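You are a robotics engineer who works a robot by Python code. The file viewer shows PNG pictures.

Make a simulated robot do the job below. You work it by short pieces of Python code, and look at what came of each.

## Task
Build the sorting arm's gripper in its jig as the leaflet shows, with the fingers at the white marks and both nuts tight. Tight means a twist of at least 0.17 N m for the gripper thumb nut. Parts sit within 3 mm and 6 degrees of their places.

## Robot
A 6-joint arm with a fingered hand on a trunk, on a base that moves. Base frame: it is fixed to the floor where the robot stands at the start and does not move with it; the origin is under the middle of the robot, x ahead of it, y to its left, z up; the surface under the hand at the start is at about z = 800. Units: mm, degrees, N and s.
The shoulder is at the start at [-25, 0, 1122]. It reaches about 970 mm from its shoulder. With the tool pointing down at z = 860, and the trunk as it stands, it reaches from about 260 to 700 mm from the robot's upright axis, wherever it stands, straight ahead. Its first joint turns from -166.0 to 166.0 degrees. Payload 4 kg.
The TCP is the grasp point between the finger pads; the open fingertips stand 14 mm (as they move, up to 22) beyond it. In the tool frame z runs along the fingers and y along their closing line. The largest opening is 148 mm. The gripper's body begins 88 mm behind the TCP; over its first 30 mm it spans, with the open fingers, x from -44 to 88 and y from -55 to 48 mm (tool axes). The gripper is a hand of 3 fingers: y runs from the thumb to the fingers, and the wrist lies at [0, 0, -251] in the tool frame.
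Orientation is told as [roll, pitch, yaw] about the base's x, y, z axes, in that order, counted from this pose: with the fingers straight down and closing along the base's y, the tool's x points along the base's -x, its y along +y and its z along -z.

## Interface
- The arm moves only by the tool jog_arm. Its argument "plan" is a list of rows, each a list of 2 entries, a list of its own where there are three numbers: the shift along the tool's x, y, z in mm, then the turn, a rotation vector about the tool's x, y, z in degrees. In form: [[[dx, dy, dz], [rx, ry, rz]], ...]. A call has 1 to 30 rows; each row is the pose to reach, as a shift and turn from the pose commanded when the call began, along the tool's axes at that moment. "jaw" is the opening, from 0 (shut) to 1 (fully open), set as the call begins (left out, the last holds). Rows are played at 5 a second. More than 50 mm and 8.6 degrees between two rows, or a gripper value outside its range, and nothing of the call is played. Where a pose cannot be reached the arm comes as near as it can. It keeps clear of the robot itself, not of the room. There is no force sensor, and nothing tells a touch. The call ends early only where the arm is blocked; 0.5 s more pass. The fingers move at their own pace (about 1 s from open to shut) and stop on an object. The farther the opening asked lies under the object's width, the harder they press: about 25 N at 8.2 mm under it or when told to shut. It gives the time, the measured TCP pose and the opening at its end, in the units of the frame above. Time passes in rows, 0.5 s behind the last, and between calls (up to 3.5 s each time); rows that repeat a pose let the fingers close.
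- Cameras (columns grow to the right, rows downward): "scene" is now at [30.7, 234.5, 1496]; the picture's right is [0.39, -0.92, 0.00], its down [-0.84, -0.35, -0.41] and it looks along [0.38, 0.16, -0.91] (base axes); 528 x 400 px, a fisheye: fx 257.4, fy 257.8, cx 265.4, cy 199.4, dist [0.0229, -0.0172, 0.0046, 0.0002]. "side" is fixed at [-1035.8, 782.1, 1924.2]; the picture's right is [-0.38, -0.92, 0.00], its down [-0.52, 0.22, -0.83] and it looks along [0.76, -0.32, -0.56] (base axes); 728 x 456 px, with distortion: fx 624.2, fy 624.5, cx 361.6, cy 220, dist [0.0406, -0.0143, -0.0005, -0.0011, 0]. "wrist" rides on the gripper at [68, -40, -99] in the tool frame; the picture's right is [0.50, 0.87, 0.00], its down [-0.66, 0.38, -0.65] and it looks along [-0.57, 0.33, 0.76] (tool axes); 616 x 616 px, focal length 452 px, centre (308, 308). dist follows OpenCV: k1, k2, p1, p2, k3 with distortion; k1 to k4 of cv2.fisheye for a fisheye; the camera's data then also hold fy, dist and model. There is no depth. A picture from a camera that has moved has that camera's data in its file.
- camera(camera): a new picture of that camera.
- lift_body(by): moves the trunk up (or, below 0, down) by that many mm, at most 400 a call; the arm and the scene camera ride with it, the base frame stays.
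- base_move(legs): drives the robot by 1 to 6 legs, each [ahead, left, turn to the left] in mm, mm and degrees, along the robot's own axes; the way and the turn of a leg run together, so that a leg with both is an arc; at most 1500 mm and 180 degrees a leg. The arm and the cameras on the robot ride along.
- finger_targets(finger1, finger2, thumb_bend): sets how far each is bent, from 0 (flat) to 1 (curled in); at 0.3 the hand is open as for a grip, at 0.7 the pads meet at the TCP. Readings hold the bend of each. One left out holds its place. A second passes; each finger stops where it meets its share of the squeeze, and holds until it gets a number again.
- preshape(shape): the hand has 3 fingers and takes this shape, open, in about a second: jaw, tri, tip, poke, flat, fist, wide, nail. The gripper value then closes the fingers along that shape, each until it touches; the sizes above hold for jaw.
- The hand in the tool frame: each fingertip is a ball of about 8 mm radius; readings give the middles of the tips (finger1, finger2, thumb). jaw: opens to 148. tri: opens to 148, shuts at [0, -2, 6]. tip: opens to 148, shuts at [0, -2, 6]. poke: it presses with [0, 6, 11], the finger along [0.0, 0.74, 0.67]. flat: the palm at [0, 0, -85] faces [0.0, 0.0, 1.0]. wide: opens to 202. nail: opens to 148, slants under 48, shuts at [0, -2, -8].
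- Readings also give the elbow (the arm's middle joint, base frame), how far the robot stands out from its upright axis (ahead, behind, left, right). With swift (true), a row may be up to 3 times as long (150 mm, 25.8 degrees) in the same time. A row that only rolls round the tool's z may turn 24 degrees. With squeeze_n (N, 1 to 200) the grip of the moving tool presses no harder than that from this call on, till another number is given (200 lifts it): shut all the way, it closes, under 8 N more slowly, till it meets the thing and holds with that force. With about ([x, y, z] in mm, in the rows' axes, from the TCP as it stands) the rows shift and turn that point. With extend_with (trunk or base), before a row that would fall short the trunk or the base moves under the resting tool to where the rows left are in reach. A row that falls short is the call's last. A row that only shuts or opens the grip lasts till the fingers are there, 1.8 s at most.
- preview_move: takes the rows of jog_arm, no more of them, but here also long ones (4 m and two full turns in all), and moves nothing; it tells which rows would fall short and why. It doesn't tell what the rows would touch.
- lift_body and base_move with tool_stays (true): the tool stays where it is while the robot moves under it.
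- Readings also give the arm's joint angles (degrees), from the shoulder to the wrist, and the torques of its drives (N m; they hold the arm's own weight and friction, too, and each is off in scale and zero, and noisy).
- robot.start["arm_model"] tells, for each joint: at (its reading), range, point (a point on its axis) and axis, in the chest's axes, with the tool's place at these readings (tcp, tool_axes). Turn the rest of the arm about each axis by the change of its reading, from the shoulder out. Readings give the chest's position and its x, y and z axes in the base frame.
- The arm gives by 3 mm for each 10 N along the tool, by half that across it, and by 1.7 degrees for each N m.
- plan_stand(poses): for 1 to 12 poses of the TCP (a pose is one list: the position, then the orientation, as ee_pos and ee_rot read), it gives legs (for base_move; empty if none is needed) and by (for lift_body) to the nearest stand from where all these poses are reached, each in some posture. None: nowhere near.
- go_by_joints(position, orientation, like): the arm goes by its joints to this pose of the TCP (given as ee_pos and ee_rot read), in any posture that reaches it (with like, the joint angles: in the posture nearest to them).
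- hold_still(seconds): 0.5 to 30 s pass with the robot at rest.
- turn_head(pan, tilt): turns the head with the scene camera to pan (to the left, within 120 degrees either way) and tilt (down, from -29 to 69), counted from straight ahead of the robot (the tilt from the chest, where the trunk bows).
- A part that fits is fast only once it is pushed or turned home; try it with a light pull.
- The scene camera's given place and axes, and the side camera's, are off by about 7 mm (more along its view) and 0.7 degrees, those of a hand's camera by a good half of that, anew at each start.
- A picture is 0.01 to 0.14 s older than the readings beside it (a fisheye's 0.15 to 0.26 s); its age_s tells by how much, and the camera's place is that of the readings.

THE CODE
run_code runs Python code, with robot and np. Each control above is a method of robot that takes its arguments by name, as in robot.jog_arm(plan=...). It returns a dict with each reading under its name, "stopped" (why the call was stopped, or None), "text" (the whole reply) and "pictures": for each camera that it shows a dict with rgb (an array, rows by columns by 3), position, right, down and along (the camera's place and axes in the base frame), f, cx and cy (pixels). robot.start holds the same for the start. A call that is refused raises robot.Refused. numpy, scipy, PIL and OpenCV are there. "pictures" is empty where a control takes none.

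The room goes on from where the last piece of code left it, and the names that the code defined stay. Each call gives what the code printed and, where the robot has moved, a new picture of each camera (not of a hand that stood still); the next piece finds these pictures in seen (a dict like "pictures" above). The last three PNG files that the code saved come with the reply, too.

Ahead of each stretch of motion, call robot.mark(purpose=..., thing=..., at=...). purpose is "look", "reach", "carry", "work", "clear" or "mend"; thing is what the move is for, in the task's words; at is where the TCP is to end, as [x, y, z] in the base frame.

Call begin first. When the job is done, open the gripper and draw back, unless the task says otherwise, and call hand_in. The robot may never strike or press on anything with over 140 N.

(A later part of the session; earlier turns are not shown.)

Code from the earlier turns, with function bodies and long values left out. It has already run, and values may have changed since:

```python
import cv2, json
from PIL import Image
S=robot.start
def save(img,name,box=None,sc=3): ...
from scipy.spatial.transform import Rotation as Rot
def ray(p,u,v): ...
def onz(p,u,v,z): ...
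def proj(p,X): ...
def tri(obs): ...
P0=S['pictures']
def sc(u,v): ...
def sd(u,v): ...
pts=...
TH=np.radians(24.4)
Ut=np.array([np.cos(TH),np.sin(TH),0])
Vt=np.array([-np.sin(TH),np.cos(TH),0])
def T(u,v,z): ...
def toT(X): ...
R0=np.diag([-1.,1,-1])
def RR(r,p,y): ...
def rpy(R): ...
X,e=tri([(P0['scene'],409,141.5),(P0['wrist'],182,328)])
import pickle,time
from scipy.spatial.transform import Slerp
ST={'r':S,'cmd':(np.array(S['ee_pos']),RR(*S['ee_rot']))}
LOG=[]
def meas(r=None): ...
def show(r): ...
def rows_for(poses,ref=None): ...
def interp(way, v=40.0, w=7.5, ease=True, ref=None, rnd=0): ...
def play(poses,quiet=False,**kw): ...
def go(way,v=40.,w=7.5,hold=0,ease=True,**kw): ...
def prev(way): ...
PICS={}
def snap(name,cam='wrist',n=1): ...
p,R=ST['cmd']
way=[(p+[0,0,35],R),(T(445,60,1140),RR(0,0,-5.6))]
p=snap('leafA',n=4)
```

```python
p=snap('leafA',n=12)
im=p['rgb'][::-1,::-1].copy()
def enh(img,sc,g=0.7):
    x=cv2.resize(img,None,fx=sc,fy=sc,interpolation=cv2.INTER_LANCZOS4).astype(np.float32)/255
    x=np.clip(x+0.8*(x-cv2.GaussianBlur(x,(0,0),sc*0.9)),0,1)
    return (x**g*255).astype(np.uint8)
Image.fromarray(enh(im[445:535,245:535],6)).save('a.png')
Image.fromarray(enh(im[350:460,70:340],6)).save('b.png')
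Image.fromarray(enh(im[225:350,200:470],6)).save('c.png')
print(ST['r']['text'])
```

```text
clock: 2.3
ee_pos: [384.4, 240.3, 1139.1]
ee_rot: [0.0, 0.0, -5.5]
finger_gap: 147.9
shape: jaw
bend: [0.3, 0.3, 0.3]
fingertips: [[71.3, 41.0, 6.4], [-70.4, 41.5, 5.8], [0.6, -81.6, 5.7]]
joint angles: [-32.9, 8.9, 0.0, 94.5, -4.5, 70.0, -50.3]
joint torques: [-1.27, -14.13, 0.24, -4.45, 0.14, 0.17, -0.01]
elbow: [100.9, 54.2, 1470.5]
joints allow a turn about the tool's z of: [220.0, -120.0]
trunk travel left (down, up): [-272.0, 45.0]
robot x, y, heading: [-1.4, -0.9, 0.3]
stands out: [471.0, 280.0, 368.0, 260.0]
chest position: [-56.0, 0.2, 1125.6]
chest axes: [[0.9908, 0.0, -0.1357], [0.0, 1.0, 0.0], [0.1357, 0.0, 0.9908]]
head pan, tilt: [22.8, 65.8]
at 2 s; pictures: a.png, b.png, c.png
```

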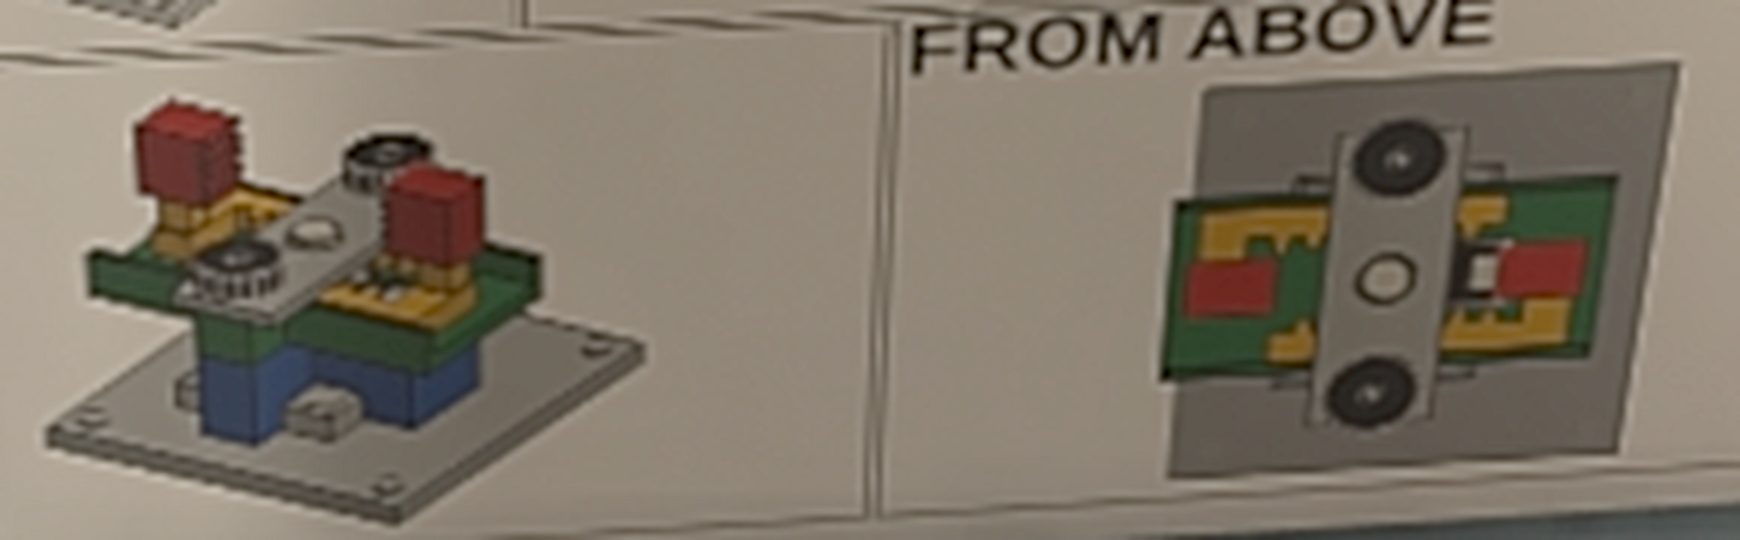

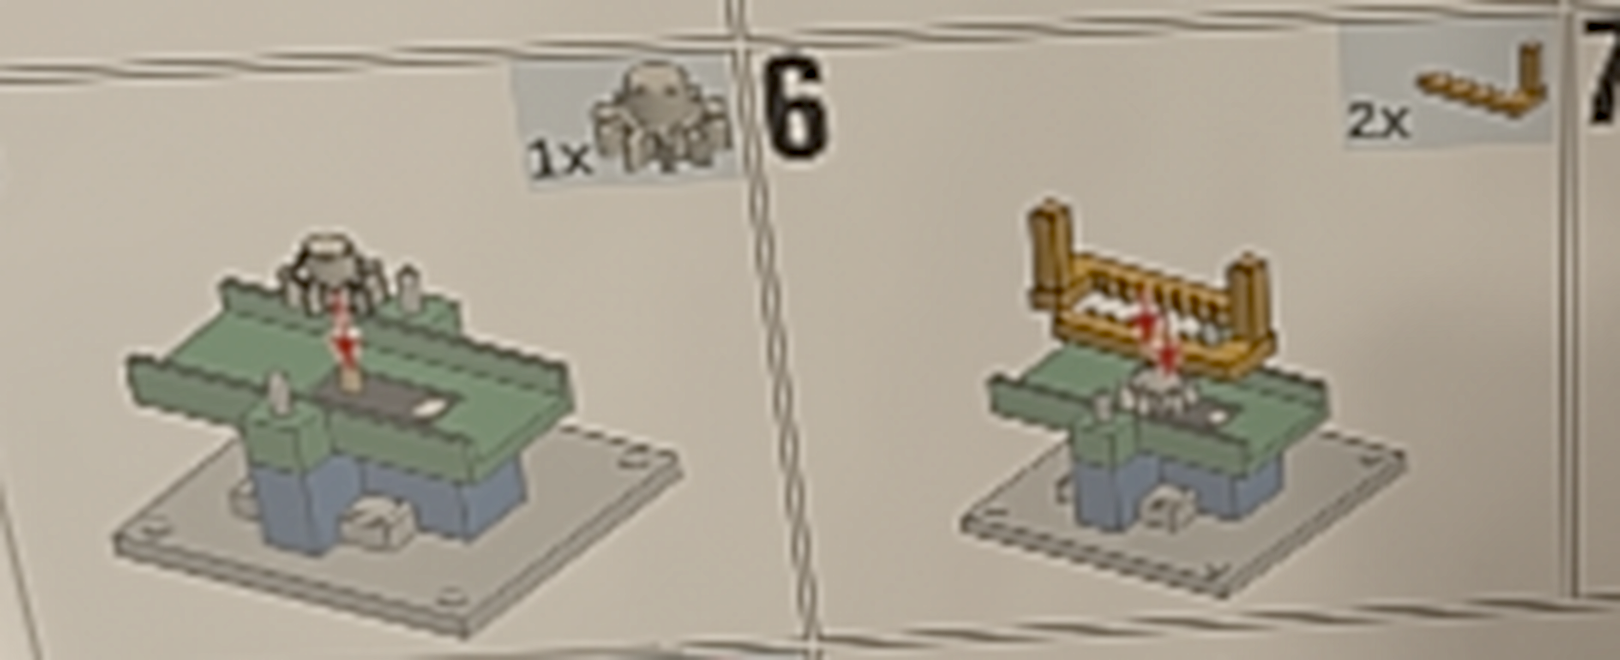

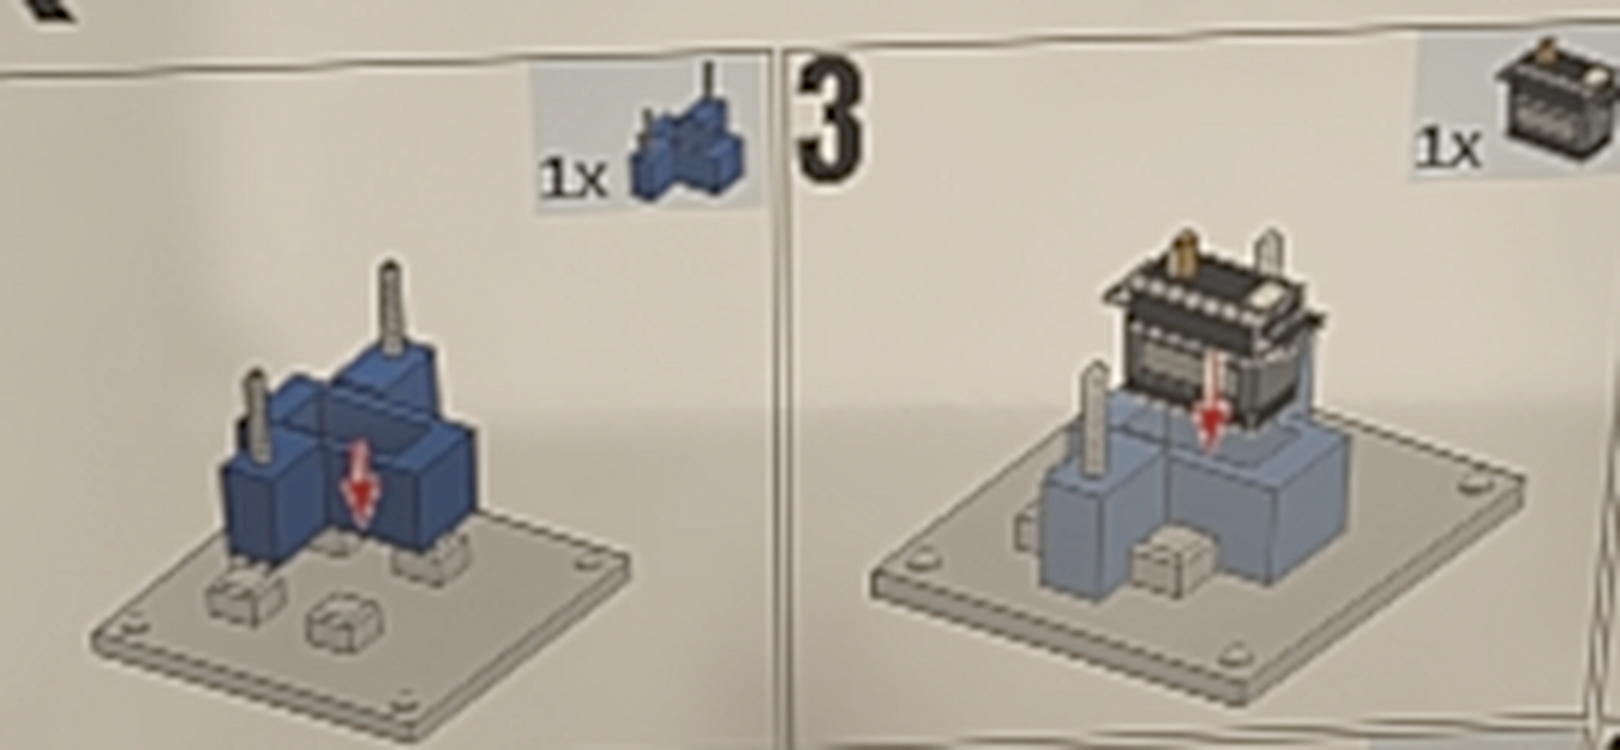

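```python
from scipy.optimize import least_squares
AM=S['arm_model']
def fk(q,chest,axes):
    A=np.array(axes,float).T; c=np.array(chest,float)
    Rm=np.eye(3);t=np.zeros(3);pts=[]
    for i in range(7):
        pt=np.array(AM['point'][i]);ax=np.array(AM['axis'][i])
        pts.append(c+A@(Rm@pt+t))
        if np.linalg.norm(ax)<.5: continue
        Ri=Rot.from_rotvec(ax/np.linalg.norm(ax)*np.radians(q[i]-AM['at'][i])).as_matrix()
        t=Rm@(pt-Ri@pt)+t; Rm=Rm@Ri
    return c+A@(Rm@np.array(AM['tcp'])+t),A@Rm@np.array(AM['tool_axes']).T,np.array(pts)
r=ST['r'];p,R,pts=fk(r['joint angles'],r['chest position'],r['chest axes']);print(p,rpy(R),r['ee_pos'],pts[3],r['elbow'])
def chest_at(u,v,h):
    Rz=Rot.from_euler('z',h,degrees=True).as_matrix()
    return T(u,v,0)+Rz@np.array([-54.6,1.1,1125.5]),(Rz@np.array(S['chest axes']).T).T
def ik(p,R,chest,axes,q0=(0,30,0,80,0,60,-60)):
    def f(x):
        q=[x[0],x[1],0,x[2],x[3],x[4],x[5]];a,B,_=fk(q,chest,axes)
        return np.r_[a-p,5*Rot.from_matrix(B.T@R).as_rotvec(degrees=True)]
    s=least_squares(f,[q0[i] for i in (0,1,3,4,5,6)]);x=s.x
    q=[x[0],x[1],0,x[2],x[3],x[4],x[5]];return np.array(q),np.abs(s.fun).max(),fk(q,chest,axes)[2]
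for (u,v) in [(0,-200),(45,-200),(45,-120),(70,-150)]:
    q,e,pts=ik(T(650,-290,825),RR(0,0,0),*chest_at(u,v,24.4));print(u,v,q,round(e,1),[toT(x) for x in pts[3:6]])
# leaflet points seen in both wrist pictures
g0=cv2.cvtColor(PICS['w0']['rgb'],cv2.COLOR_RGB2GRAY);g1=cv2.cvtColor(PICS['leafA']['rgb'],cv2.COLOR_RGB2GRAY)
sift=cv2.SIFT_create(contrastThreshold=0.02)
def match(a,b,ratio=.8,up=2):
    ga=cv2.resize(cv2.cvtColor(a['rgb'],cv2.COLOR_RGB2GRAY),None,fx=up,fy=up,interpolation=cv2.INTER_CUBIC);gb=cv2.resize(cv2.cvtColor(b['rgb'],cv2.COLOR_RGB2GRAY),None,fx=up,fy=up,interpolation=cv2.INTER_CUBIC)
    ka,da=sift.detectAndCompute(ga,None);kb,db=sift.detectAndCompute(gb,None)
    out=[]
    for m,n in cv2.BFMatcher().knnMatch(da,db,k=2):
        if m.distance<ratio*n.distance: out.append(list((np.array(ka[m.queryIdx].pt)+.5)/up-.5)+list((np.array(kb[m.trainIdx].pt)+.5)/up-.5))
    return np.array(out)
M=match(PICS['w0'],PICS['leafA'])
for m in M:
    if np.hypot(m[0]-m[2],m[1]-m[3])<5: continue
    X,e=tri([(PICS['w0'],m[0],m[1]),(PICS['leafA'],m[2],m[3])])
    if e[0]<2.5: print(m,toT(X),e)
```

```text
1.  1001.6] [1.05, 1.05]
[401.  444.7  84.6 323. ] [ 589.5 -101.   998.9] [0.78, 0.78]
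[402.7 436.6  89.2 314.7] [586.9 -99.1 992.8] [0.82, 0.82]
[403.1 339.2 107.7 215.1] [545.6 -97.4 922.1] [0.5, 0.5]
[403.2 356.7 104.7 232.6] [553.3 -97.5 935.5] [0.63, 0.63]
[403.5 447.4  87.6 325.1] [ 590.7  -98.8 1000.2] [1.03, 1.03]
[403.8 353.5 106.7 229.1] [552.2 -96.7 932.5] [0.82, 0.82]
[404.4 337.5 109.9 212.8] [544.8 -96.1 920.4] [0.73, 0.73]
[404.9 435.2  91.  312.1] [585.2 -97.6 992.3] [1.04, 1.04]
[406.7 434.   93.1 311.4] [584.9 -96.1 991.5] [0.81, 0.81]
[407.7 423.9  96.7 302. ] [581.7 -95.  984.3] [0.47, 0.47]
[408.  339.6 112.8 214.8] [545.2 -93.2 922.4] [0.57, 0.57]
[408.8 439.1  94.8 316.1] [586.8 -94.4 994.7] [0.98, 0.98]
[408.9 342.9 113.6 218.1] [546.8 -92.3 924.7] [0.62, 0.62]
[409.  431.   96.4 308. ] [583.7 -94.2 989.3] [0.86, 0.86]
[409.5 432.5  96.7 309.5] [584.2 -93.8 990.3] [0.87, 0.87]
[410.8 436.   97.5 313.1] [585.6 -92.8 992.6] [0.88, 0.88]
[413.9 339.5 120.7 214.1] [545.4 -87.6 921.3] [0.74, 0.74]
[415.9 434.1 103.2 311. ] [584.4 -88.6 991.5] [0.7, 0.7]
[416.5 319.7 126.6 194.1] [535.8 -85.  906.1] [0.48, 0.48]
[418.6 432.  104.9 310. ] [582.9 -86.9 991.1] [0.06, 0.06]
[438.9 388.  138.7 261.4] [564.5 -67.7 958.2] [0.81, 0.81]
[440.4 384.2 141.  258. ] [563.  -66.3 955.5] [0.56, 0.56]
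[447.7 388.  148.5 261.1] [564.1 -60.3 958.1] [0.69, 0.69]
[449.2 490.6 129.8 367.1] [ 603.8  -63.6 1028.1] [0.91, 0.91]
[449.4 493.1 129.8 369.3] [ 604.6  -63.5 1029.6] [1.07, 1.07]
[451.8 506.6 129.5 383.2] [ 609.1  -62.3 1038.1] [1.14, 1.14]
[452.6 496.7 132.6 373.4] [ 605.9  -61.2 1031.9] [0.92, 0.92]
[452.6 388.2 153.6 260.8] [563.5 -56.2 958.5] [0.66, 0.66]
[452.8 491.4 133.5 367.7] [ 603.7  -61.  1028.7] [0.93, 0.93]
[452.8 491.4 133.5 367.7] [ 603.7  -61.  1028.7] [0.93, 0.93]
[458.6 510.8 136.9 387.1] [ 610.5  -57.  1040.4] [1.18, 1.18]
[460.4 392.2 161.6 264.2] [564.6 -49.9 961.3] [0.68, 0.68]
[463.1 496.5 144.2 372.1] [ 604.9  -53.1 1031.8] [0.99, 0.99]
[463.9 501.5 144.9 377.4] [ 607.1  -52.4 1034.6] [1.05, 1.05]
[465.4 382.5 169.4 254.1] [560.5 -44.9 953.9] [0.59, 0.59]
[465.7 499.5 146.8 375.2] [ 605.9  -51.1 1033.5] [0.99, 0.99]
[466.1 504.6 146.9 380.5] [ 608.2  -50.8 1036.4] [1.06, 1.06]
[466.8 379.8 170.9 250.7] [558.7 -43.8 952.2] [0.64, 0.64]
[468.5 437.6 162.3 310.7] [582.8 -45.5 993. ] [0.77, 0.77]
[468.6 383.9 172.7 254.8] [560.7 -42.3 954.9] [0.76, 0.76]
[468.6 502.2 149.7 377.8] [ 606.8  -48.9 1035.1] [1.02, 1.02]
[468.7 331.8 196.7 214.6] [552.7 -31.9 902.6] [2.49, 2.49]
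[469.2 380.7 173.8 251.7] [559.3 -41.7 952.7] [0.61, 0.61]
[469.3 499.9 151.1 375.1] [ 606.   -48.2 1033.6] [1.12, 1.12]
[470.2 383.  174.9 253.9] [560.4 -40.8 954. ] [0.72, 0.72]
[471.2 439.1 165.6 312.1] [583.6 -43.1 993.7] [0.82, 0.82]
[471.5 440.6 166.2 313.6] [584.5 -42.7 994.5] [0.88, 0.88]
[471.7 498.2 153.8 373.3] [ 605.   -46.3 1032.7] [1.0, 1.0]
[472.2 381.1 176.8 251.6] [559.  -39.3 953.1] [0.69, 0.69]
[473.6 411.3 170.3 282.9] [570.1 -40.9 976.4] [0.38, 0.38]
[474.6 381.2 179.9 252. ] [559.3 -37.1 952.9] [0.57, 0.57]
[476.7 496.3 160.7 371.1] [ 604.7  -42.  1031.1] [1.05, 1.05]
[478.  503.2 159.7 378.3] [ 606.3  -41.8 1035.9] [0.94, 0.94]
[478.8 494.2 162.8 368.7] [ 603.2  -40.5 1030.1] [1.0, 1.0]
[479.6 497.4 163.4 372.8] [ 604.9  -39.8 1032. ] [0.82, 0.82]
[484.7 466.8 176.8 339.3] [ 593.8  -33.3 1011.5] [1.23, 1.23]
[485.8 491.4 171.3 365.5] [ 601.9  -34.8 1028.3] [0.93, 0.93]
[487.5 485.7 173.4 359.6] [ 599.2  -33.4 1025.1] [0.73, 0.73]
[491.5 448.6 187.4 320.6] [586.4 -26.8 999.7] [0.87, 0.87]
[493.7 446.2 188.6 316.7] [583.6 -25.7 998.9] [1.05, 1.05]
[493.7 449.7 190.6 321.5] [587.1 -24.7 999.9] [0.96, 0.96]
[494.5 431.8 192.4 302.8] [578.5 -24.  989.1] [0.63, 0.63]
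[494.5 431.8 192.4 302.8] [578.5 -24.  989.1] [0.63, 0.63]
[494.6 353.  208.1 221. ] [545.6 -17.6 931.1] [0.56, 0.56]
[494.7 358.1 207.7 225.8] [547.9 -17.7 934.7] [0.81, 0.81]
[496.3 349.3 210.3 217. ] [543.5 -16.1 928.6] [0.5, 0.5]
[496.6 359.3 209.7 226.9] [548.3 -16.1 935.6] [0.77, 0.77]
[496.7 445.9 192.3 317.2] [584.  -23.1 998.6] [0.71, 0.71]
[498.4 347.7 213.5 215.6] [543.1 -13.8 926.9] [0.39, 0.39]
[499.8 368.4 211.4 235.9] [551.9 -14.2 942.7] [0.81, 0.81]
[500.2 358.9 212.8 226.2] [547.3 -13.6 936. ] [0.61, 0.61]
[500.3 354.4 214.4 221.7] [545.7 -12.7 932. ] [0.68, 0.68]
[500.8 340.5 217.6 207.6] [539.5 -11.1 921.1] [0.53, 0.53]
[501.  342.6 217.3 209.8] [540.4 -11.1 922.9] [0.52, 0.52]
[501.  410.1 205.  279. ] [569.6 -16.4 973.2] [0.91, 0.91]
[501.3 462.4 194.7 333.4] [ 589.9  -20.4 1009.3] [1.05, 1.05]
[501.7 349.1 217.  216.5] [543.4 -11.  927.9] [0.49, 0.49]
[503.2 339.8 220.3 206.7] [538.9  -9.  920.7] [0.48, 0.48]
[504.1 468.7 196.6 340.3] [ 592.3  -18.6 1013.6] [0.89, 0.89]
[505.8 450.2 201.6 321.1] [ 584.9  -16.1 1001.6] [0.67, 0.67]
[506.  340.8 223.3 207.6] [539.2  -6.6 921.5] [0.43, 0.43]
[506.2 363.5 219.3 230.6] [549.3  -8.4 939.1] [0.64, 0.64]
[506.2 361.3 219.7 228.5] [548.3  -8.2 937.4] [0.57, 0.57]
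[506.4 353.4 221.  220. ] [544.4  -7.6 931.7] [0.59, 0.59]
[506.5 343.2 222.2 209.9] [539.6  -7.  924.3] [0.33, 0.33]
[506.5 343.2 222.2 209.9] [539.6  -7.  924.3] [0.33, 0.33]
[507.4 453.4 203.8 324. ] [ 586.5  -14.6 1003.1] [0.9, 0.9]
[507.4 470.7 199.8 341.8] [ 592.5  -16.2 1014.9] [0.98, 0.98]
[507.4 470.7 199.8 341.8] [ 592.5  -16.2 1014.9] [0.98, 0.98]
[508.2 460.3 203.  331.3] [ 588.9  -14.7 1008. ] [0.82, 0.82]
[508.3 458.4 202.8 329.4] [ 587.8  -14.8 1007.1] [0.72, 0.72]
[508.4 440.  207.3 310. ] [581.1 -12.8 994.2] [0.79, 0.79]
[508.4 454.4 204.3 325.3] [ 586.7  -14.1 1004.1] [0.72, 0.72]
[508.4 474.  200.2 345.4] [ 593.7  -15.7 1017.1] [0.91, 0.91]
[508.5 454.1 204.3 325.3] [ 586.5  -14.  1004. ] [0.59, 0.59]
[509.4 339.8 227.2 206.4] [538.5  -3.6 920.7] [0.38, 0.38]
[509.7 366.8 222.8 233.7] [550.6  -5.6 941.4] [0.69, 0.69]
[510.1 362.6 223.1 230.4] [548.7  -5.3 938.9] [0.14, 0.14]
[510.4 462.2 205.4 333.2] [ 589.7  -12.9 1009.1] [0.84, 0.84]
[511.3 470.  204.6 341.2] [ 592.3  -12.9 1014.3] [0.86, 0.86]
[511.6 367.8 224.7 234.6] [550.8  -4.1 942.2] [0.63, 0.63]
[511.9 343.1 228.9 209.2] [539.4  -2.  923.7] [0.45, 0.45]
[512.  467.8 206.  338.8] [ 591.5  -12.2 1012.8] [0.89, 0.89]
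[512.  365.  225.7 231.9] [549.6  -3.4 940.1] [0.55, 0.55]
[512.8 341.3 231.4 207.5] [539.2  -0.4 921.5] [0.49, 0.49]
[513.3 454.  209.9 323.9] [ 585.9  -10.1 1003.8] [0.93, 0.93]
[513.6 349.9 229.8 216.1] [542.5  -1.  928.9] [0.43, 0.43]
[513.8 463.2 209.9 334.1] [ 590.3   -9.8 1009.3] [0.88, 0.88]
[514.  352.7 231.2 218.7] [544.4  -0.1 930. ] [0.73, 0.73]
[514.9 453.1 211.7 322.9] [ 585.2   -8.8 1003.3] [0.87, 0.87]
[514.9 453.1 211.7 322.9] [ 585.2   -8.8 1003.3] [0.87, 0.87]
[515.4 342.7 233.6 208.8] [539.4   1.5 922.9] [0.38, 0.38]
[516.1 451.  213.7 320.7] [ 584.6   -7.6 1001.8] [0.88, 0.88]
[516.5 354.6 232.8 220.7] [544.7   1.4 932.1] [0.53, 0.53]
[517.8 343.  235.9 208.5] [539.    3.4 923.4] [0.46, 0.46]
[518.3 345.4 235.9 211. ] [540.1   3.5 925.3] [0.42, 0.42]
[520.5 355.4 237.9 220.9] [545.1   5.3 932.1] [0.72, 0.72]
[523.7 423.2 228.3 291.2] [573.5   1.4 982.4] [0.77, 0.77]
[524.3 354.1 241.7 219.7] [543.9   8.3 931.7] [0.45, 0.45]
[524.5 356.8 241.5 221.8] [544.9   8.2 933.6] [0.72, 0.72]
[525.5 461.2 222.6 330.6] [ 587.9   -0.8 1008.5] [0.92, 0.92]
[528.3 478.9 223.  349.4] [ 594.8    0.2 1019.8] [0.93, 0.93]
[531.2 458.8 229.6 327.8] [ 586.6    4.  1006.9] [0.9, 0.9]
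[532.3 448.3 233.3 318.4] [583.5   6.2 999.7] [0.29, 0.29]
[532.8 468.2 229.8 337.8] [ 590.3    4.5 1013. ] [0.84, 0.84]
[533.7 465.2 231.1 334.5] [ 588.8    5.4 1011.2] [0.85, 0.85]
[535.7 450.9 236.4 319.1] [ 583.3    8.5 1001.5] [0.87, 0.87]
[537.7 442.1 240.6 310.3] [580.1  11.1 995.5] [0.66, 0.66]
[559.4 396.  274.7 260.6] [560.2  34.4 962.6] [0.45, 0.45]
[560.8 383.9 278.3 247.6] [554.6  36.8 953.8] [0.45, 0.45]
[567.9 378.2 287.4 240.1] [551.   43.4 949.7] [0.7, 0.7]
[571.3 397.4 287.3 259.5] [558.6  43.6 964.1] [0.86, 0.86]
[573.8 384.9 293.4 247.2] [554.1  48.  954.3] [0.55, 0.55]
at 2 s; pictures: none, as the robot has not moved
```

```python
Xs=[]
for m in M:
    if np.hypot(m[0]-m[2],m[1]-m[3])<5: continue
    X,e=tri([(PICS['w0'],m[0],m[1]),(PICS['leafA'],m[2],m[3])])
    if e[0]<1.3 and 520<toT(X)[0]<640: Xs.append(X)
Xs=np.array(Xs);c=np.median(Xs,0)
for it in range(3):
    c=Xs.mean(0);n=np.linalg.svd(Xs-c)[2][2];d=(Xs-c)@n;Xs=Xs[np.abs(d)<2.5*d.std()]
print(toT(n)*100,d.std())
def onpl(p,u,v,c,n):
    o,d=ray(p,u,v);return o+d*((c-o)@n)/(d@n)
for k,(u,v) in {'BL':(220,1390),'BR':(1420,1316),'T1':(100,488),'T2':(1430,447),'L':(45,660)}.items():
    print(k,toT(onpl(PICS['leafA'],615-(u/2.5-.3),615-(v/2.5-.3),c,n)))
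r=ST['r'];p,R,pts=fk(r['joint angles'],r['chest position'],r['chest axes']);print(p,rpy(R),r['ee_pos'],pts[3],r['elbow'])
for (u,v) in [(0,-200),(45,-200),(45,-120),(70,-150)]:
    q,e,pts=ik(T(650,-290,825),RR(0,0,0),*chest_at(u,v,24.4));print(u,v,q,round(e,1),[toT(x) for x in pts[3:6]])
for z in (800,815,830): print(z,toT(onz(P0['scene'],460.8,188.3,z)),toT(onz(P0['scene'],397.5,141,z+25)),toT(onz(PICS['w0'],211,326,z+25)))
```

```text
[ 86.8   6.2 -49.3] 0.35590187420490804
BL [459.2 242.9 812.2]
BR [ 484.8 -172.4  805.4]
T1 [ 606.1  225.5 1068.4]
T2 [ 628.7 -115.6 1065.6]
L [ 583.3  247.7 1031.1]
[ 384.1  239.7 1138.6] [ 0.1 -0.1 -5.5] [384.4, 240.3, 1139.1] [ 102.5   52.  1471.3] [100.9, 54.2, 1470.5]
0 -200 [  7.7  61.6   0.   51.1   1.2  59.6 -73.8] 0.0 [array([ 335.8, -245.4, 1218.1]), array([ 449.4, -261. , 1194.8]), array([ 650. , -290. , 1075.7])]
45 -200 [  8.2  53.6   0.   68.6   1.5  50.2 -74.7] 0.0 [array([ 363.6, -245.3, 1267.9]), array([ 471.8, -261.6, 1226.3]), array([ 650. , -290. , 1075.7])]
45 -120 [ 15.2  56.4   0.   62.8   2.5  53.3 -82.2] 0.0 [array([ 362.1, -206.1, 1251.9]), array([ 469.4, -236.3, 1216.3]), array([ 650. , -290. , 1075.7])]
70 -150 [ 13.1  51.5   0.   73.5   2.4  47.5 -80.2] 0.0 [array([ 378.1, -220.8, 1281.3]), array([ 482.3, -246.3, 1234.6]), array([ 650. , -290. , 1075.7])]
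800 [ 462.4 -541.9  800. ] [ 642.  -287.4  825. ] [ 640.1 -283.5  825. ]
815 [ 455.2 -525.9  815. ] [ 630.5 -276.5  840. ] [ 625.7 -280.5  840. ]
830 [ 447.9 -509.9  830. ] [ 618.9 -265.5  855. ] [ 611.3 -277.5  855. ]
at 2 s; pictures: none, as the robot has not moved
```

```python
def crop(p,box,sc,name,flip=False,pts=None,lines=None,g=0.75,grid=True):
    im=enh(p['rgb'][box[1]:box[3],box[0]:box[2]],sc,g).copy()
    def cv(uv): return ((np.array(uv,float)-box[:2]+.5)*sc-.5)
    if lines is not None:
        for L in lines:
            col=(0,255,0)
            if isinstance(L,tuple): L,col=L
            uv=cv(proj(p,L))
            cv2.polylines(im,[np.round(uv*16).astype(np.int32)],False,col,1,cv2.LINE_AA,4)
    if pts is not None:
        for uv in cv(proj(p,pts)): cv2.drawMarker(im,tuple(int(round(x)) for x in uv),(255,0,255),cv2.MARKER_CROSS,10,1)
    if flip: im=im[::-1,::-1].copy()
    Image.fromarray(im).save(name)
    H,W=im.shape[:2]
    def back(u,v):
        if flip: u,v=W-1-u,H-1-v
        return (p,(u+.5)/sc-.5+box[0],(v+.5)/sc-.5+box[1])
    return back
b=crop(PICS['w0'],(165,285,260,385),10,'a.png',flip=True,g=.6)
ps=snap('s1','scene',8)
b2=crop(ps,(150,115,300,265),9,'b.png')
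```

```text
at 2 s; pictures: a.png, b.png
```

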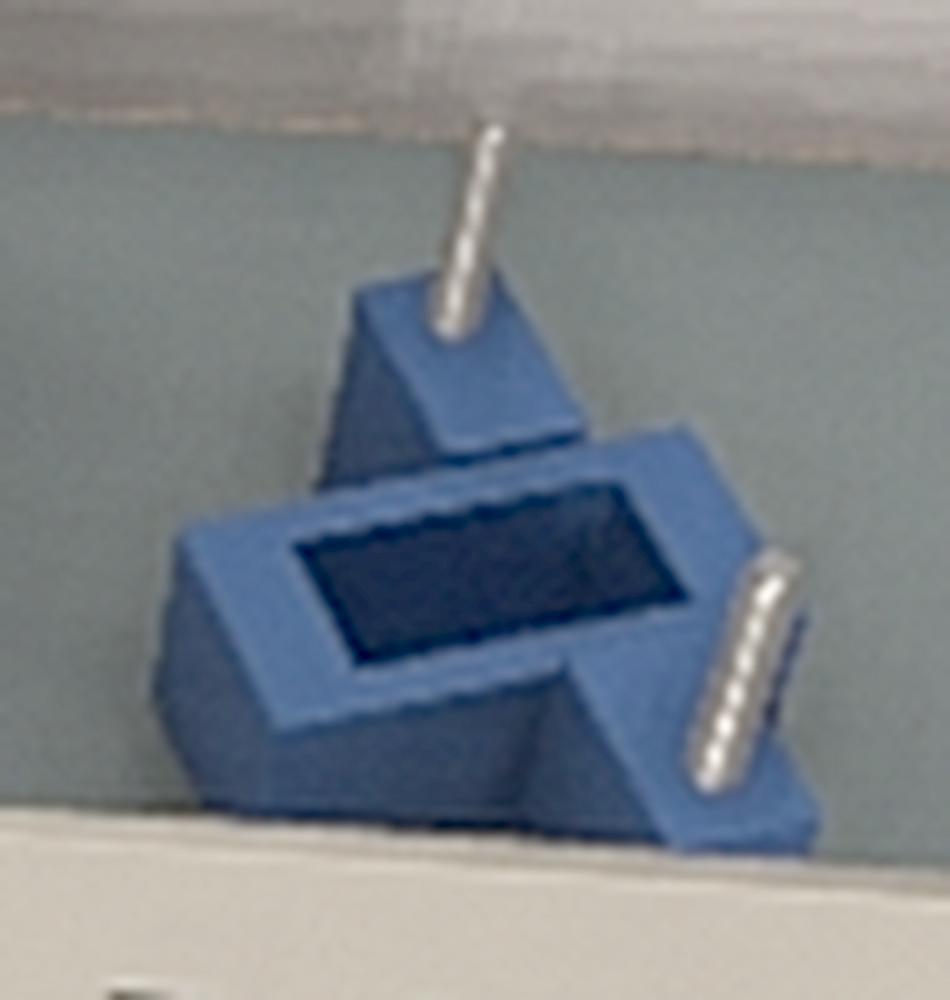

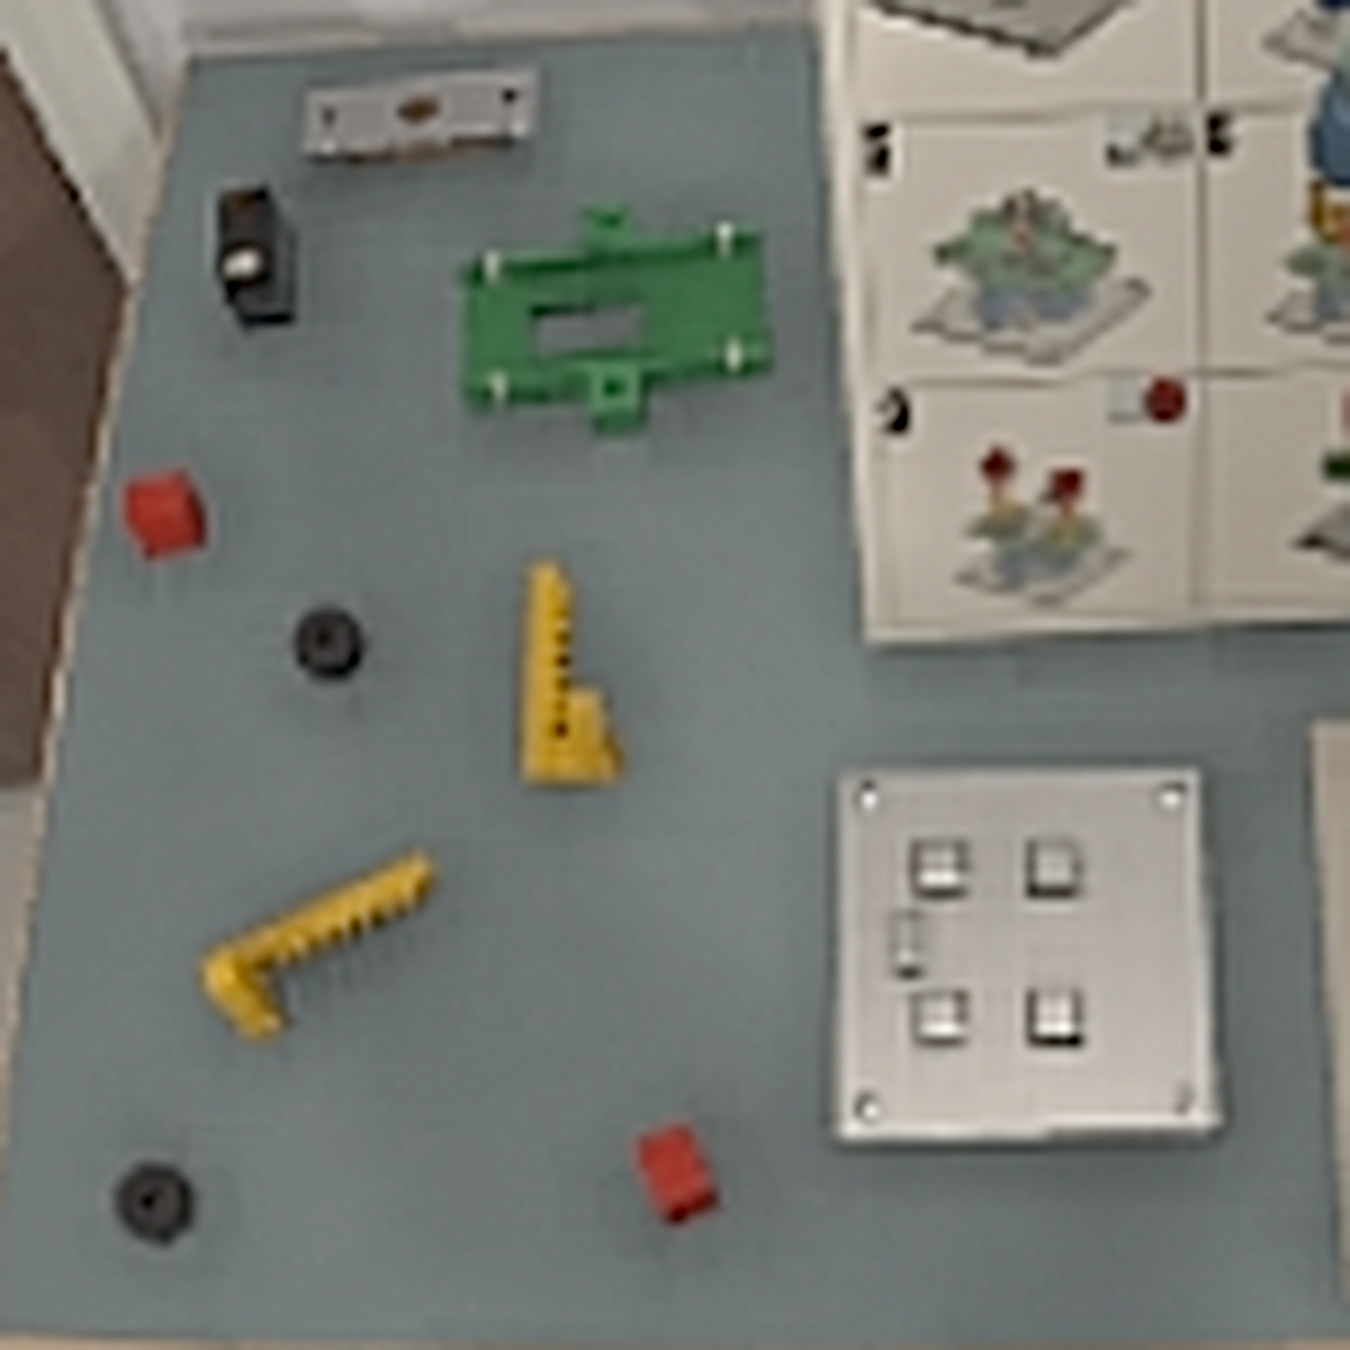

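```python
H={'bFL':(178,530),'bNL':(275,728),'bFR':(688,425),'pFL':(290,542),'pNL':(355,668),'pNR':(692,600),'pFR':(622,482)}
for k,v in H.items(): print(k,toT(onz(*b(*v),833)))
H={'aFL':(355,290),'aFR':(497,268),'aL':(440,452),'aR':(585,425),'nL':(675,848),'nR':(818,815),'s1':(452,322),'s2':(712,775)}
for k,v in H.items(): print(k,toT(onz(*b(*v),836)))
for z in (860,865,870): print(toT(onz(*b(493,130),z)),toT(onz(*b(775,560),z)))
J={'FL':(840,770),'FR':(1200,768),'NL':(838,1140),'NR':(1222,1133)}
for k,v in J.items(): print(k,toT(onz(*b2(*v),811)))
J={'bFL':(940,868),'bFR':(1054,868),'bNL':(941,1016),'bNR':(1056,1016),'key':(908,944)}
for k,v in J.items(): print(k,toT(onz(*b2(*v),818)))
J={'cov':(422,110,820),'covL':(328,118,820),'covR':(510,97,820),'servo':(245,228,840),'deckF':(608,215,825),'deckN':(615,385,825),'dFL':(462,266,817),'dFR':(760,232,817),'dNL':(470,402,817),'dNR':(770,367,817),'padA':(158,503,825),'padB':(672,1158,825),'nutA':(325,638,815),'nutB':(152,1200,815),'r1tip':(548,565,813),'r1c':(527,780,813),'r1p':(585,708,845),'r2tip':(425,870,813),'r2p':(222,970,845)}
for k,v in J.items(): print(k,toT(onz(*b2(*v[:2]),v[2])))
```

```text
bFL [ 637.5 -247.7  833. ]
bNL [ 608.5 -258.3  833. ]
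bFR [ 660.2 -306.4  833. ]
pFL [ 636.9 -260.3  833. ]
pNL [ 618.3 -267.2  833. ]
pNR [ 632.3 -304.9  833. ]
pFR [ 650.1 -298.2  833. ]
aFL [ 676. -268.  836.]
aFR [ 681.5 -284.9  836. ]
aL [ 649.9 -277.1  836. ]
aR [ 656.  -293.8  836. ]
nL [ 593.  -299.8  836. ]
nR [ 599.2 -315.3  836. ]
s1 [ 671.7 -279.2  836. ]
s2 [ 603.7 -304.4  836. ]
[ 678.3 -280.4  860. ] [ 613.  -306.9  860. ]
[ 672.4 -279.3  865. ] [ 608.1 -305.4  865. ]
[ 666.6 -278.3  870. ] [ 603.2 -304.   870. ]
FL [432.1 258.  811. ]
FR [429.5 141.2 811. ]
NL [308.6 258.1 811. ]
NR [307.6 140.9 811. ]
bFL [394.3 225.6 818. ]
bFR [393.3 189.7 818. ]
bNL [345.4 225.8 818. ]
bNR [344.5 190.5 818. ]
key [369.2 235.8 818. ]
cov [712.4 424.8 820. ]
covL [711.8 463.1 820. ]
covR [716. 390. 820.]
servo [643.9 480.4 840. ]
deckF [651.1 345.6 825. ]
deckN [575.4 337.8 825. ]
dFL [637.1 401.1 817. ]
dFR [646.1 289.9 817. ]
dNL [576.3 391.9 817. ]
dNR [585.8 284.2 817. ]
padA [535.7 501.7 825. ]
padB [300. 307. 825.]
nutA [484.5 435.6 815. ]
nutB [288.7 475.9 815. ]
r1tip [510.7 359.2 813. ]
r1c [430.5 361.  813. ]
r1p [440.5 336.3 845. ]
r2tip [399.5 393.3 813. ]
r2p [354.7 447.8 845. ]
at 2 s; pictures: none, as the robot has not moved
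```

```python
def base_to(u,v,h=24.4,**kw):
    x,y,h0=ST['r']['robot x, y, heading'];d=T(u,v,0)[:2]-[x,y];th=np.radians(h-h0)
    a=np.radians(h0)+th/2;s=np.sinc(th/2/np.pi)
    al=np.array([[np.cos(a),np.sin(a)],[-np.sin(a),np.cos(a)]])@d/s
    r=robot.base_move(legs=[[float(al[0]),float(al[1]),float(h-h0)]],**kw);ST['r']=r;LOG.append(r);ST['cmd']=meas(r);show(r)
    print('base T',toT(list(r['robot x, y, heading'][:2])+[0]));return r
def RT(psi,roll=0,pitch=0): return Rot.from_euler('z',24.4,degrees=True).as_matrix()@RR(roll,pitch,psi)
def fl(x): return [float(a) for a in x]
robot.mark(purpose='reach',thing='gripper housing',at=fl(T(636,-289,832)))
r=base_to(35,-160)
```

```text
t 4.6 pos [345.2, 250.9, 1140.0] T [ 418.    85.9 1140. ] rot [0.2, 0.0, 19.6] gap 147.9 stopped None
  q [-32.8, 8.8, 0.0, 94.6, -4.3, 69.9, -50.5] tau [-1.87, -14.13, 0.32, -4.43, 0.16, 0.16, -0.02] base [99.3, -125.4, 24.9] chest [47.6, -151.5, 1126.0]
  tips [[71.3, 41.0, 6.4], [-70.4, 41.5, 5.8], [0.6, -81.6, 5.7]] bend [0.3, 0.3, 0.3]
base T [  38.6 -155.2    0. ]
at 5 s; pictures: scene, wrist, side
```

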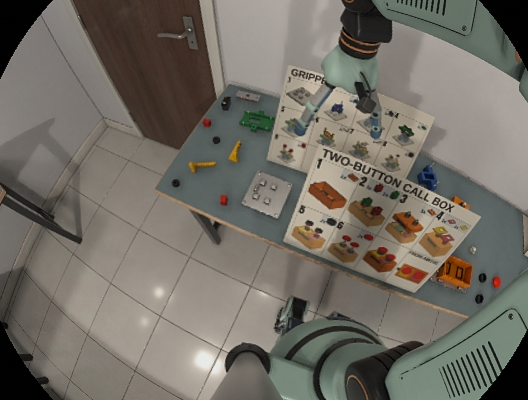

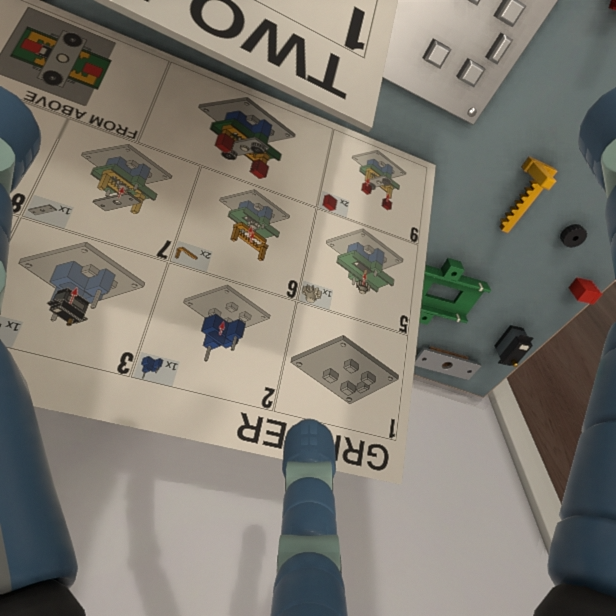

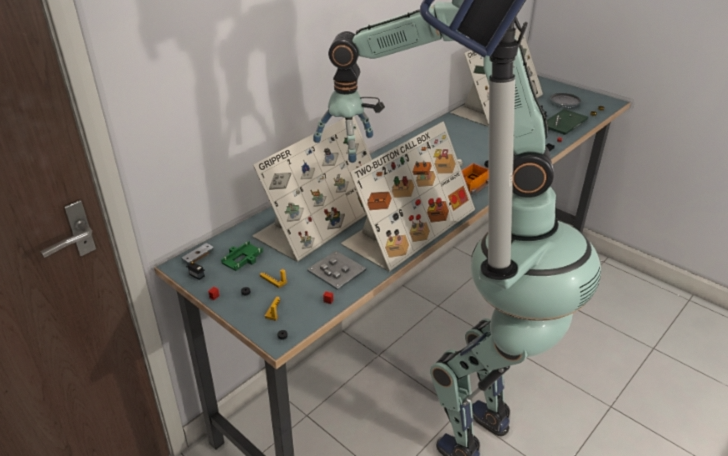

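```python
pB=snap('leafB',n=4);snap('s2','scene',4)
way=[(T(470,-90,1140),RT(3)),(T(590,-265,1125),RT(15)),(T(630,-288,1060),RT(20)),(T(636,-289,950),RT(20))]
prev(way)
go(way,v=45,jaw=0.6)
p=snap('h1',n=3)
print(ST['cmd'][0]-meas()[0])
M=match(PICS['leafA'],pB,.7);E=[]
for m in M:
    if np.hypot(m[0]-m[2],m[1]-m[3])<5: continue
    X=onpl(PICS['leafA'],m[0],m[1],c,n);Y=onpl(pB,m[2],m[3],c,n)
    if np.linalg.norm(X-Y)<15:E.append(toT(Y-X))
print(len(E),np.median(E,0),np.std(E,0))
```

```text
every row is in reach
fingertips at the last pose, as now bent (base frame): [[619.0, -20.0, 943.0], [720.0, 79.0, 943.0], [755.0, -58.0, 943.0]]
t 7.9 pos [697.3, 1.6, 950.5] T [ 635.7 -286.6  950.5] rot [-0.1, -0.1, 44.3] gap 88.8 stopped None
  q [12.8, 43.4, 0.0, 66.6, 2.0, 62.4, -122.9] tau [0.05, -22.91, 0.44, -4.15, 0.03, 0.14, 0.1] base [99.4, -125.5, 24.9] chest [47.5, -151.3, 1126.0]
  tips [[44.9, 26.1, 6.8], [-45.5, 25.8, 6.4], [0.3, -53.5, 6.2]] bend [0.46, 0.46, 0.46]
[ 1.3 -2.1 -0.5]
603 [0.7 1.9 1.4] [0.4 1.5 0.8]
at 8 s; pictures: scene, wrist, side
```

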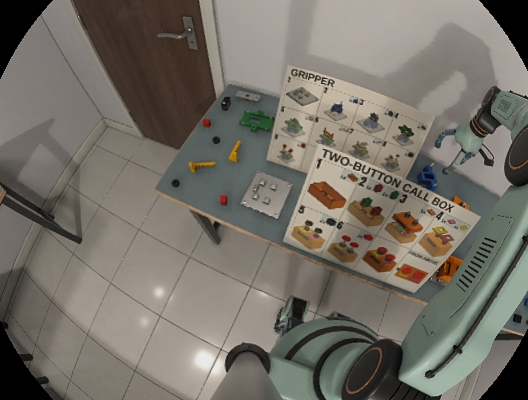

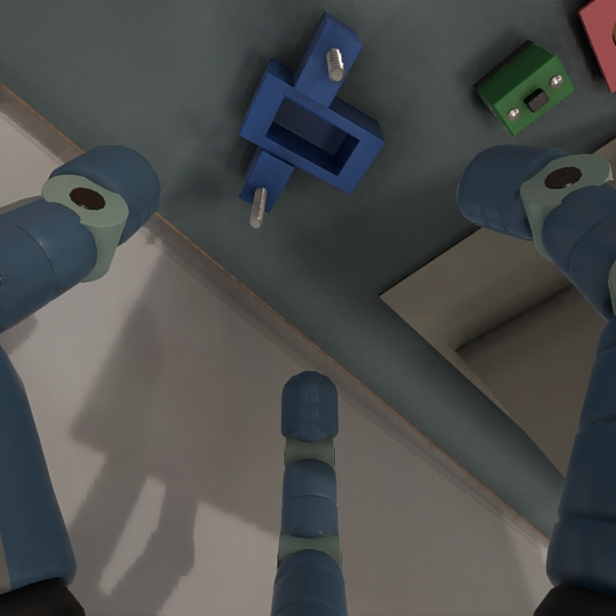

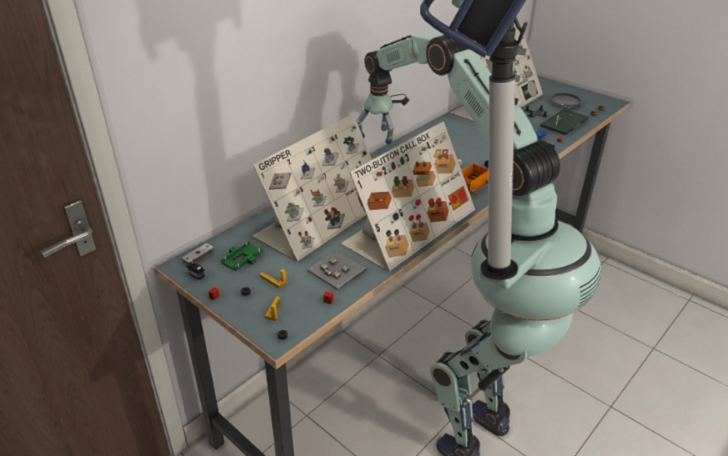

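```python
bh1=crop(PICS['h1'],(225,0,400,240),6,'a.png',g=.55)
```

```text
at 8 s; pictures: a.png
```

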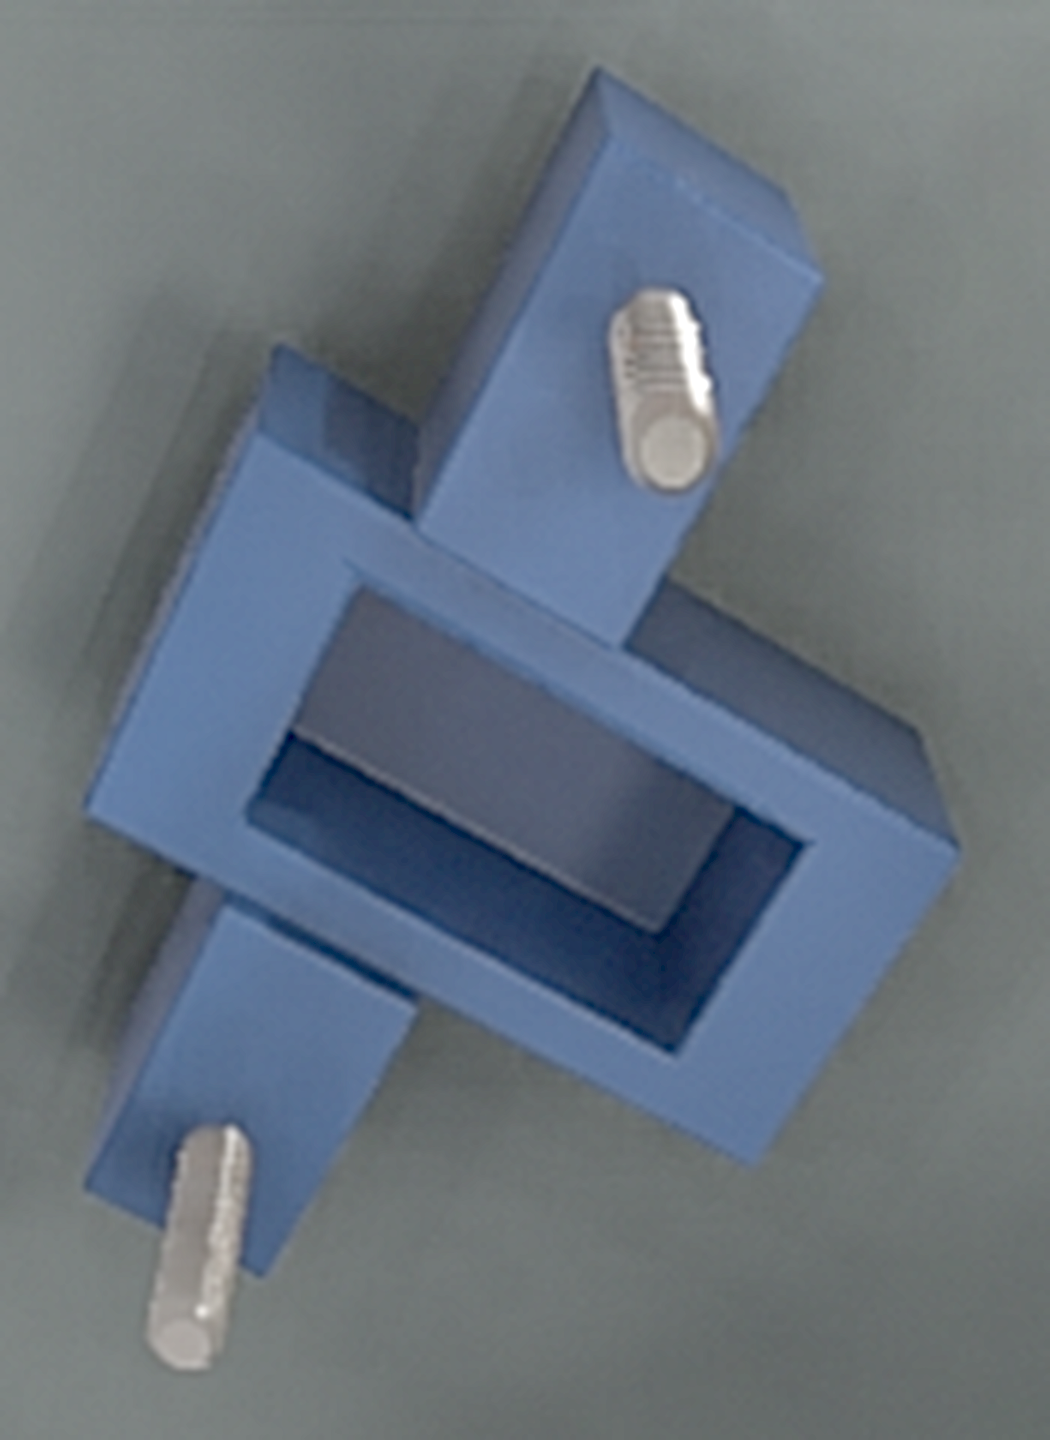

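```python
CAL=np.zeros(6)
def cam(p,cal=None,dp=None):
    if 'ee' not in p or p.get('model'): return p
    cal=CAL if cal is None else cal
    e,R=p['ee'];C=np.stack([p['right'],p['down'],p['along']],1);C=Rot.from_matrix(C).as_matrix()
    pos=p['position']+R@cal[:3];C=R@Rot.from_rotvec(cal[3:6],degrees=True).as_matrix()@R.T@C
    if dp is None: dp=p.get('dp')
    if dp is not None:
        D=Rot.from_rotvec(dp[3:],degrees=True).as_matrix();pos=e+D@(pos-e)+dp[:3];C=D@C
    q={k:v for k,v in p.items() if k!='ee'};q.update(position=pos,right=C[:,0],down=C[:,1],along=C[:,2]);return q
def pose(u,v,z,a,rx=0,ry=0):
    return T(u,v,z),Rot.from_euler('z',24.4+a,degrees=True).as_matrix()@Rot.from_rotvec([rx,ry,0],degrees=True).as_matrix()
def W(ps,X): return np.atleast_2d(np.array(X,float))@ps[1].T+ps[0]
def fitm(obs,par,free,prior={},quiet=False):
    # obs: (pic,u,v,'x,y,z' in the part's frame); par holds u,v,z,a (+rx,ry) and sizes
    cs={id(o[0]):cam(o[0]) for o in obs};ex=[compile(o[3],'','eval') for o in obs]
    def f(x):
        P=dict(par);P.update(zip(free,x));ps=pose(P['u'],P['v'],P['z'],P['a'],P.get('rx',0),P.get('ry',0))
        r=[proj(cs[id(o[0])],W(ps,eval(e,{'np':np},P)))[0]-o[1:3] for o,e in zip(obs,ex)]
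        return np.r_[np.ravel(r),[(P[k]-m)/s*.3 for k,(m,s) in prior.items()]]
    s=least_squares(f,[par.get(k,0.) for k in free],loss='soft_l1',f_scale=.7)
    P=dict(par);P.update(zip(free,map(float,s.x)));r=s.fun[:2*len(obs)].reshape(-1,2)
    if not quiet:
        sg=np.sqrt(np.diag(np.linalg.pinv(s.jac.T@s.jac)))*max(r.std(),.2)
        print(', '.join('%s=%.2f(%.2f)'%(k,P[k],g) for k,g in zip(free,sg)),'rms %.2f'%r.std(),'worst',[(int(i),round(float(np.linalg.norm(r[i])),1)) for i in np.argsort(-np.linalg.norm(r,axis=1))[:3]])
    return P
def O(b,d): return [b(*uv)+(k,) for k,uv in d.items()]
oh1=O(bh1,{'x0,w,hb':(258,432),'x0,-w,hb':(85,810),'x1,w,hb':(960,852),'x1,-w,hb':(752,1165),'x0,w,0':(280,343),'x1,w,0':(918,730),
'-aw,L,ha':(612,133),'aw,L,ha':(825,275),'-aw,w,ha':(418,527),'aw,w,ha':(620,648),'-aw,L,0':(598,67),'aw,L,0':(785,192),
'-aw,-L,ha':(85,1187),'aw,-L,ha':(262,1277),'-aw,-w,ha':(226,903),'aw,-w,ha':(418,1008),'p0,pw,hb':(361,587),'p0,-pw,hb':(246,818),'p1,pw,hb':(812,845),'p1,-pw,hb':(679,1056),'0,s,hs':(671,451),'0,-s,hs':(181,1340)})
oh0=O(b,{'x1,-w,hb':(178,530),'x1,w,hb':(275,728),'x0,-w,hb':(688,425),'p1,-pw,hb':(290,542),'p1,pw,hb':(355,668),'p0,pw,hb':(692,600),'p0,-pw,hb':(622,482),'aw,-L,ha':(355,290),'-aw,-L,ha':(497,268),'aw,-w,ha':(440,452),'-aw,-w,ha':(585,425)})
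HP=dict(u=637,v=-291,z=805,a=110,x0=-21,x1=42,w=15.5,hb=28,aw=9,L=44,ha=31,s=36,hs=65,p0=-10,p1=30,pw=10)
HP=fitm(oh1+oh0,HP,list(HP))
for z in (800,805): h=fitm(oh1,dict(HP,z=z),[k for k in HP if k!='z'])
```

```text
u=637.05(0.49), v=-294.03(0.50), z=802.95(2.50), a=110.59(0.21), x0=-21.40(0.38), x1=41.33(0.59), w=15.98(0.27), hb=28.39(1.38), aw=8.64(0.19), L=44.69(0.45), ha=30.56(1.47), s=35.69(0.45), hs=62.20(1.58), p0=-9.93(0.39), p1=30.66(0.51), pw=10.07(0.31) rms 0.98 worst [(31, 3.5), (32, 3.0), (23, 2.9)]
u=637.63(0.13), v=-293.47(0.14), a=110.54(0.08), x0=-21.65(0.15), x1=41.82(0.18), w=16.06(0.11), hb=28.25(0.52), aw=8.73(0.07), L=45.13(0.14), ha=30.85(0.55), s=36.08(0.15), hs=63.21(0.53), p0=-10.05(0.16), p1=31.06(0.20), pw=10.19(0.11) rms 0.42 worst [(8, 1.3), (9, 1.2), (15, 0.9)]
u=636.55(0.12), v=-294.55(0.13), a=110.54(0.08), x0=-21.21(0.14), x1=40.98(0.18), w=15.74(0.10), hb=27.68(0.51), aw=8.56(0.07), L=44.22(0.14), ha=30.23(0.54), s=35.36(0.15), hs=61.93(0.51), p0=-9.85(0.16), p1=30.44(0.20), pw=9.99(0.11) rms 0.42 worst [(8, 1.3), (9, 1.2), (15, 0.9)]
at 8 s; pictures: none, as the robot has not moved
```

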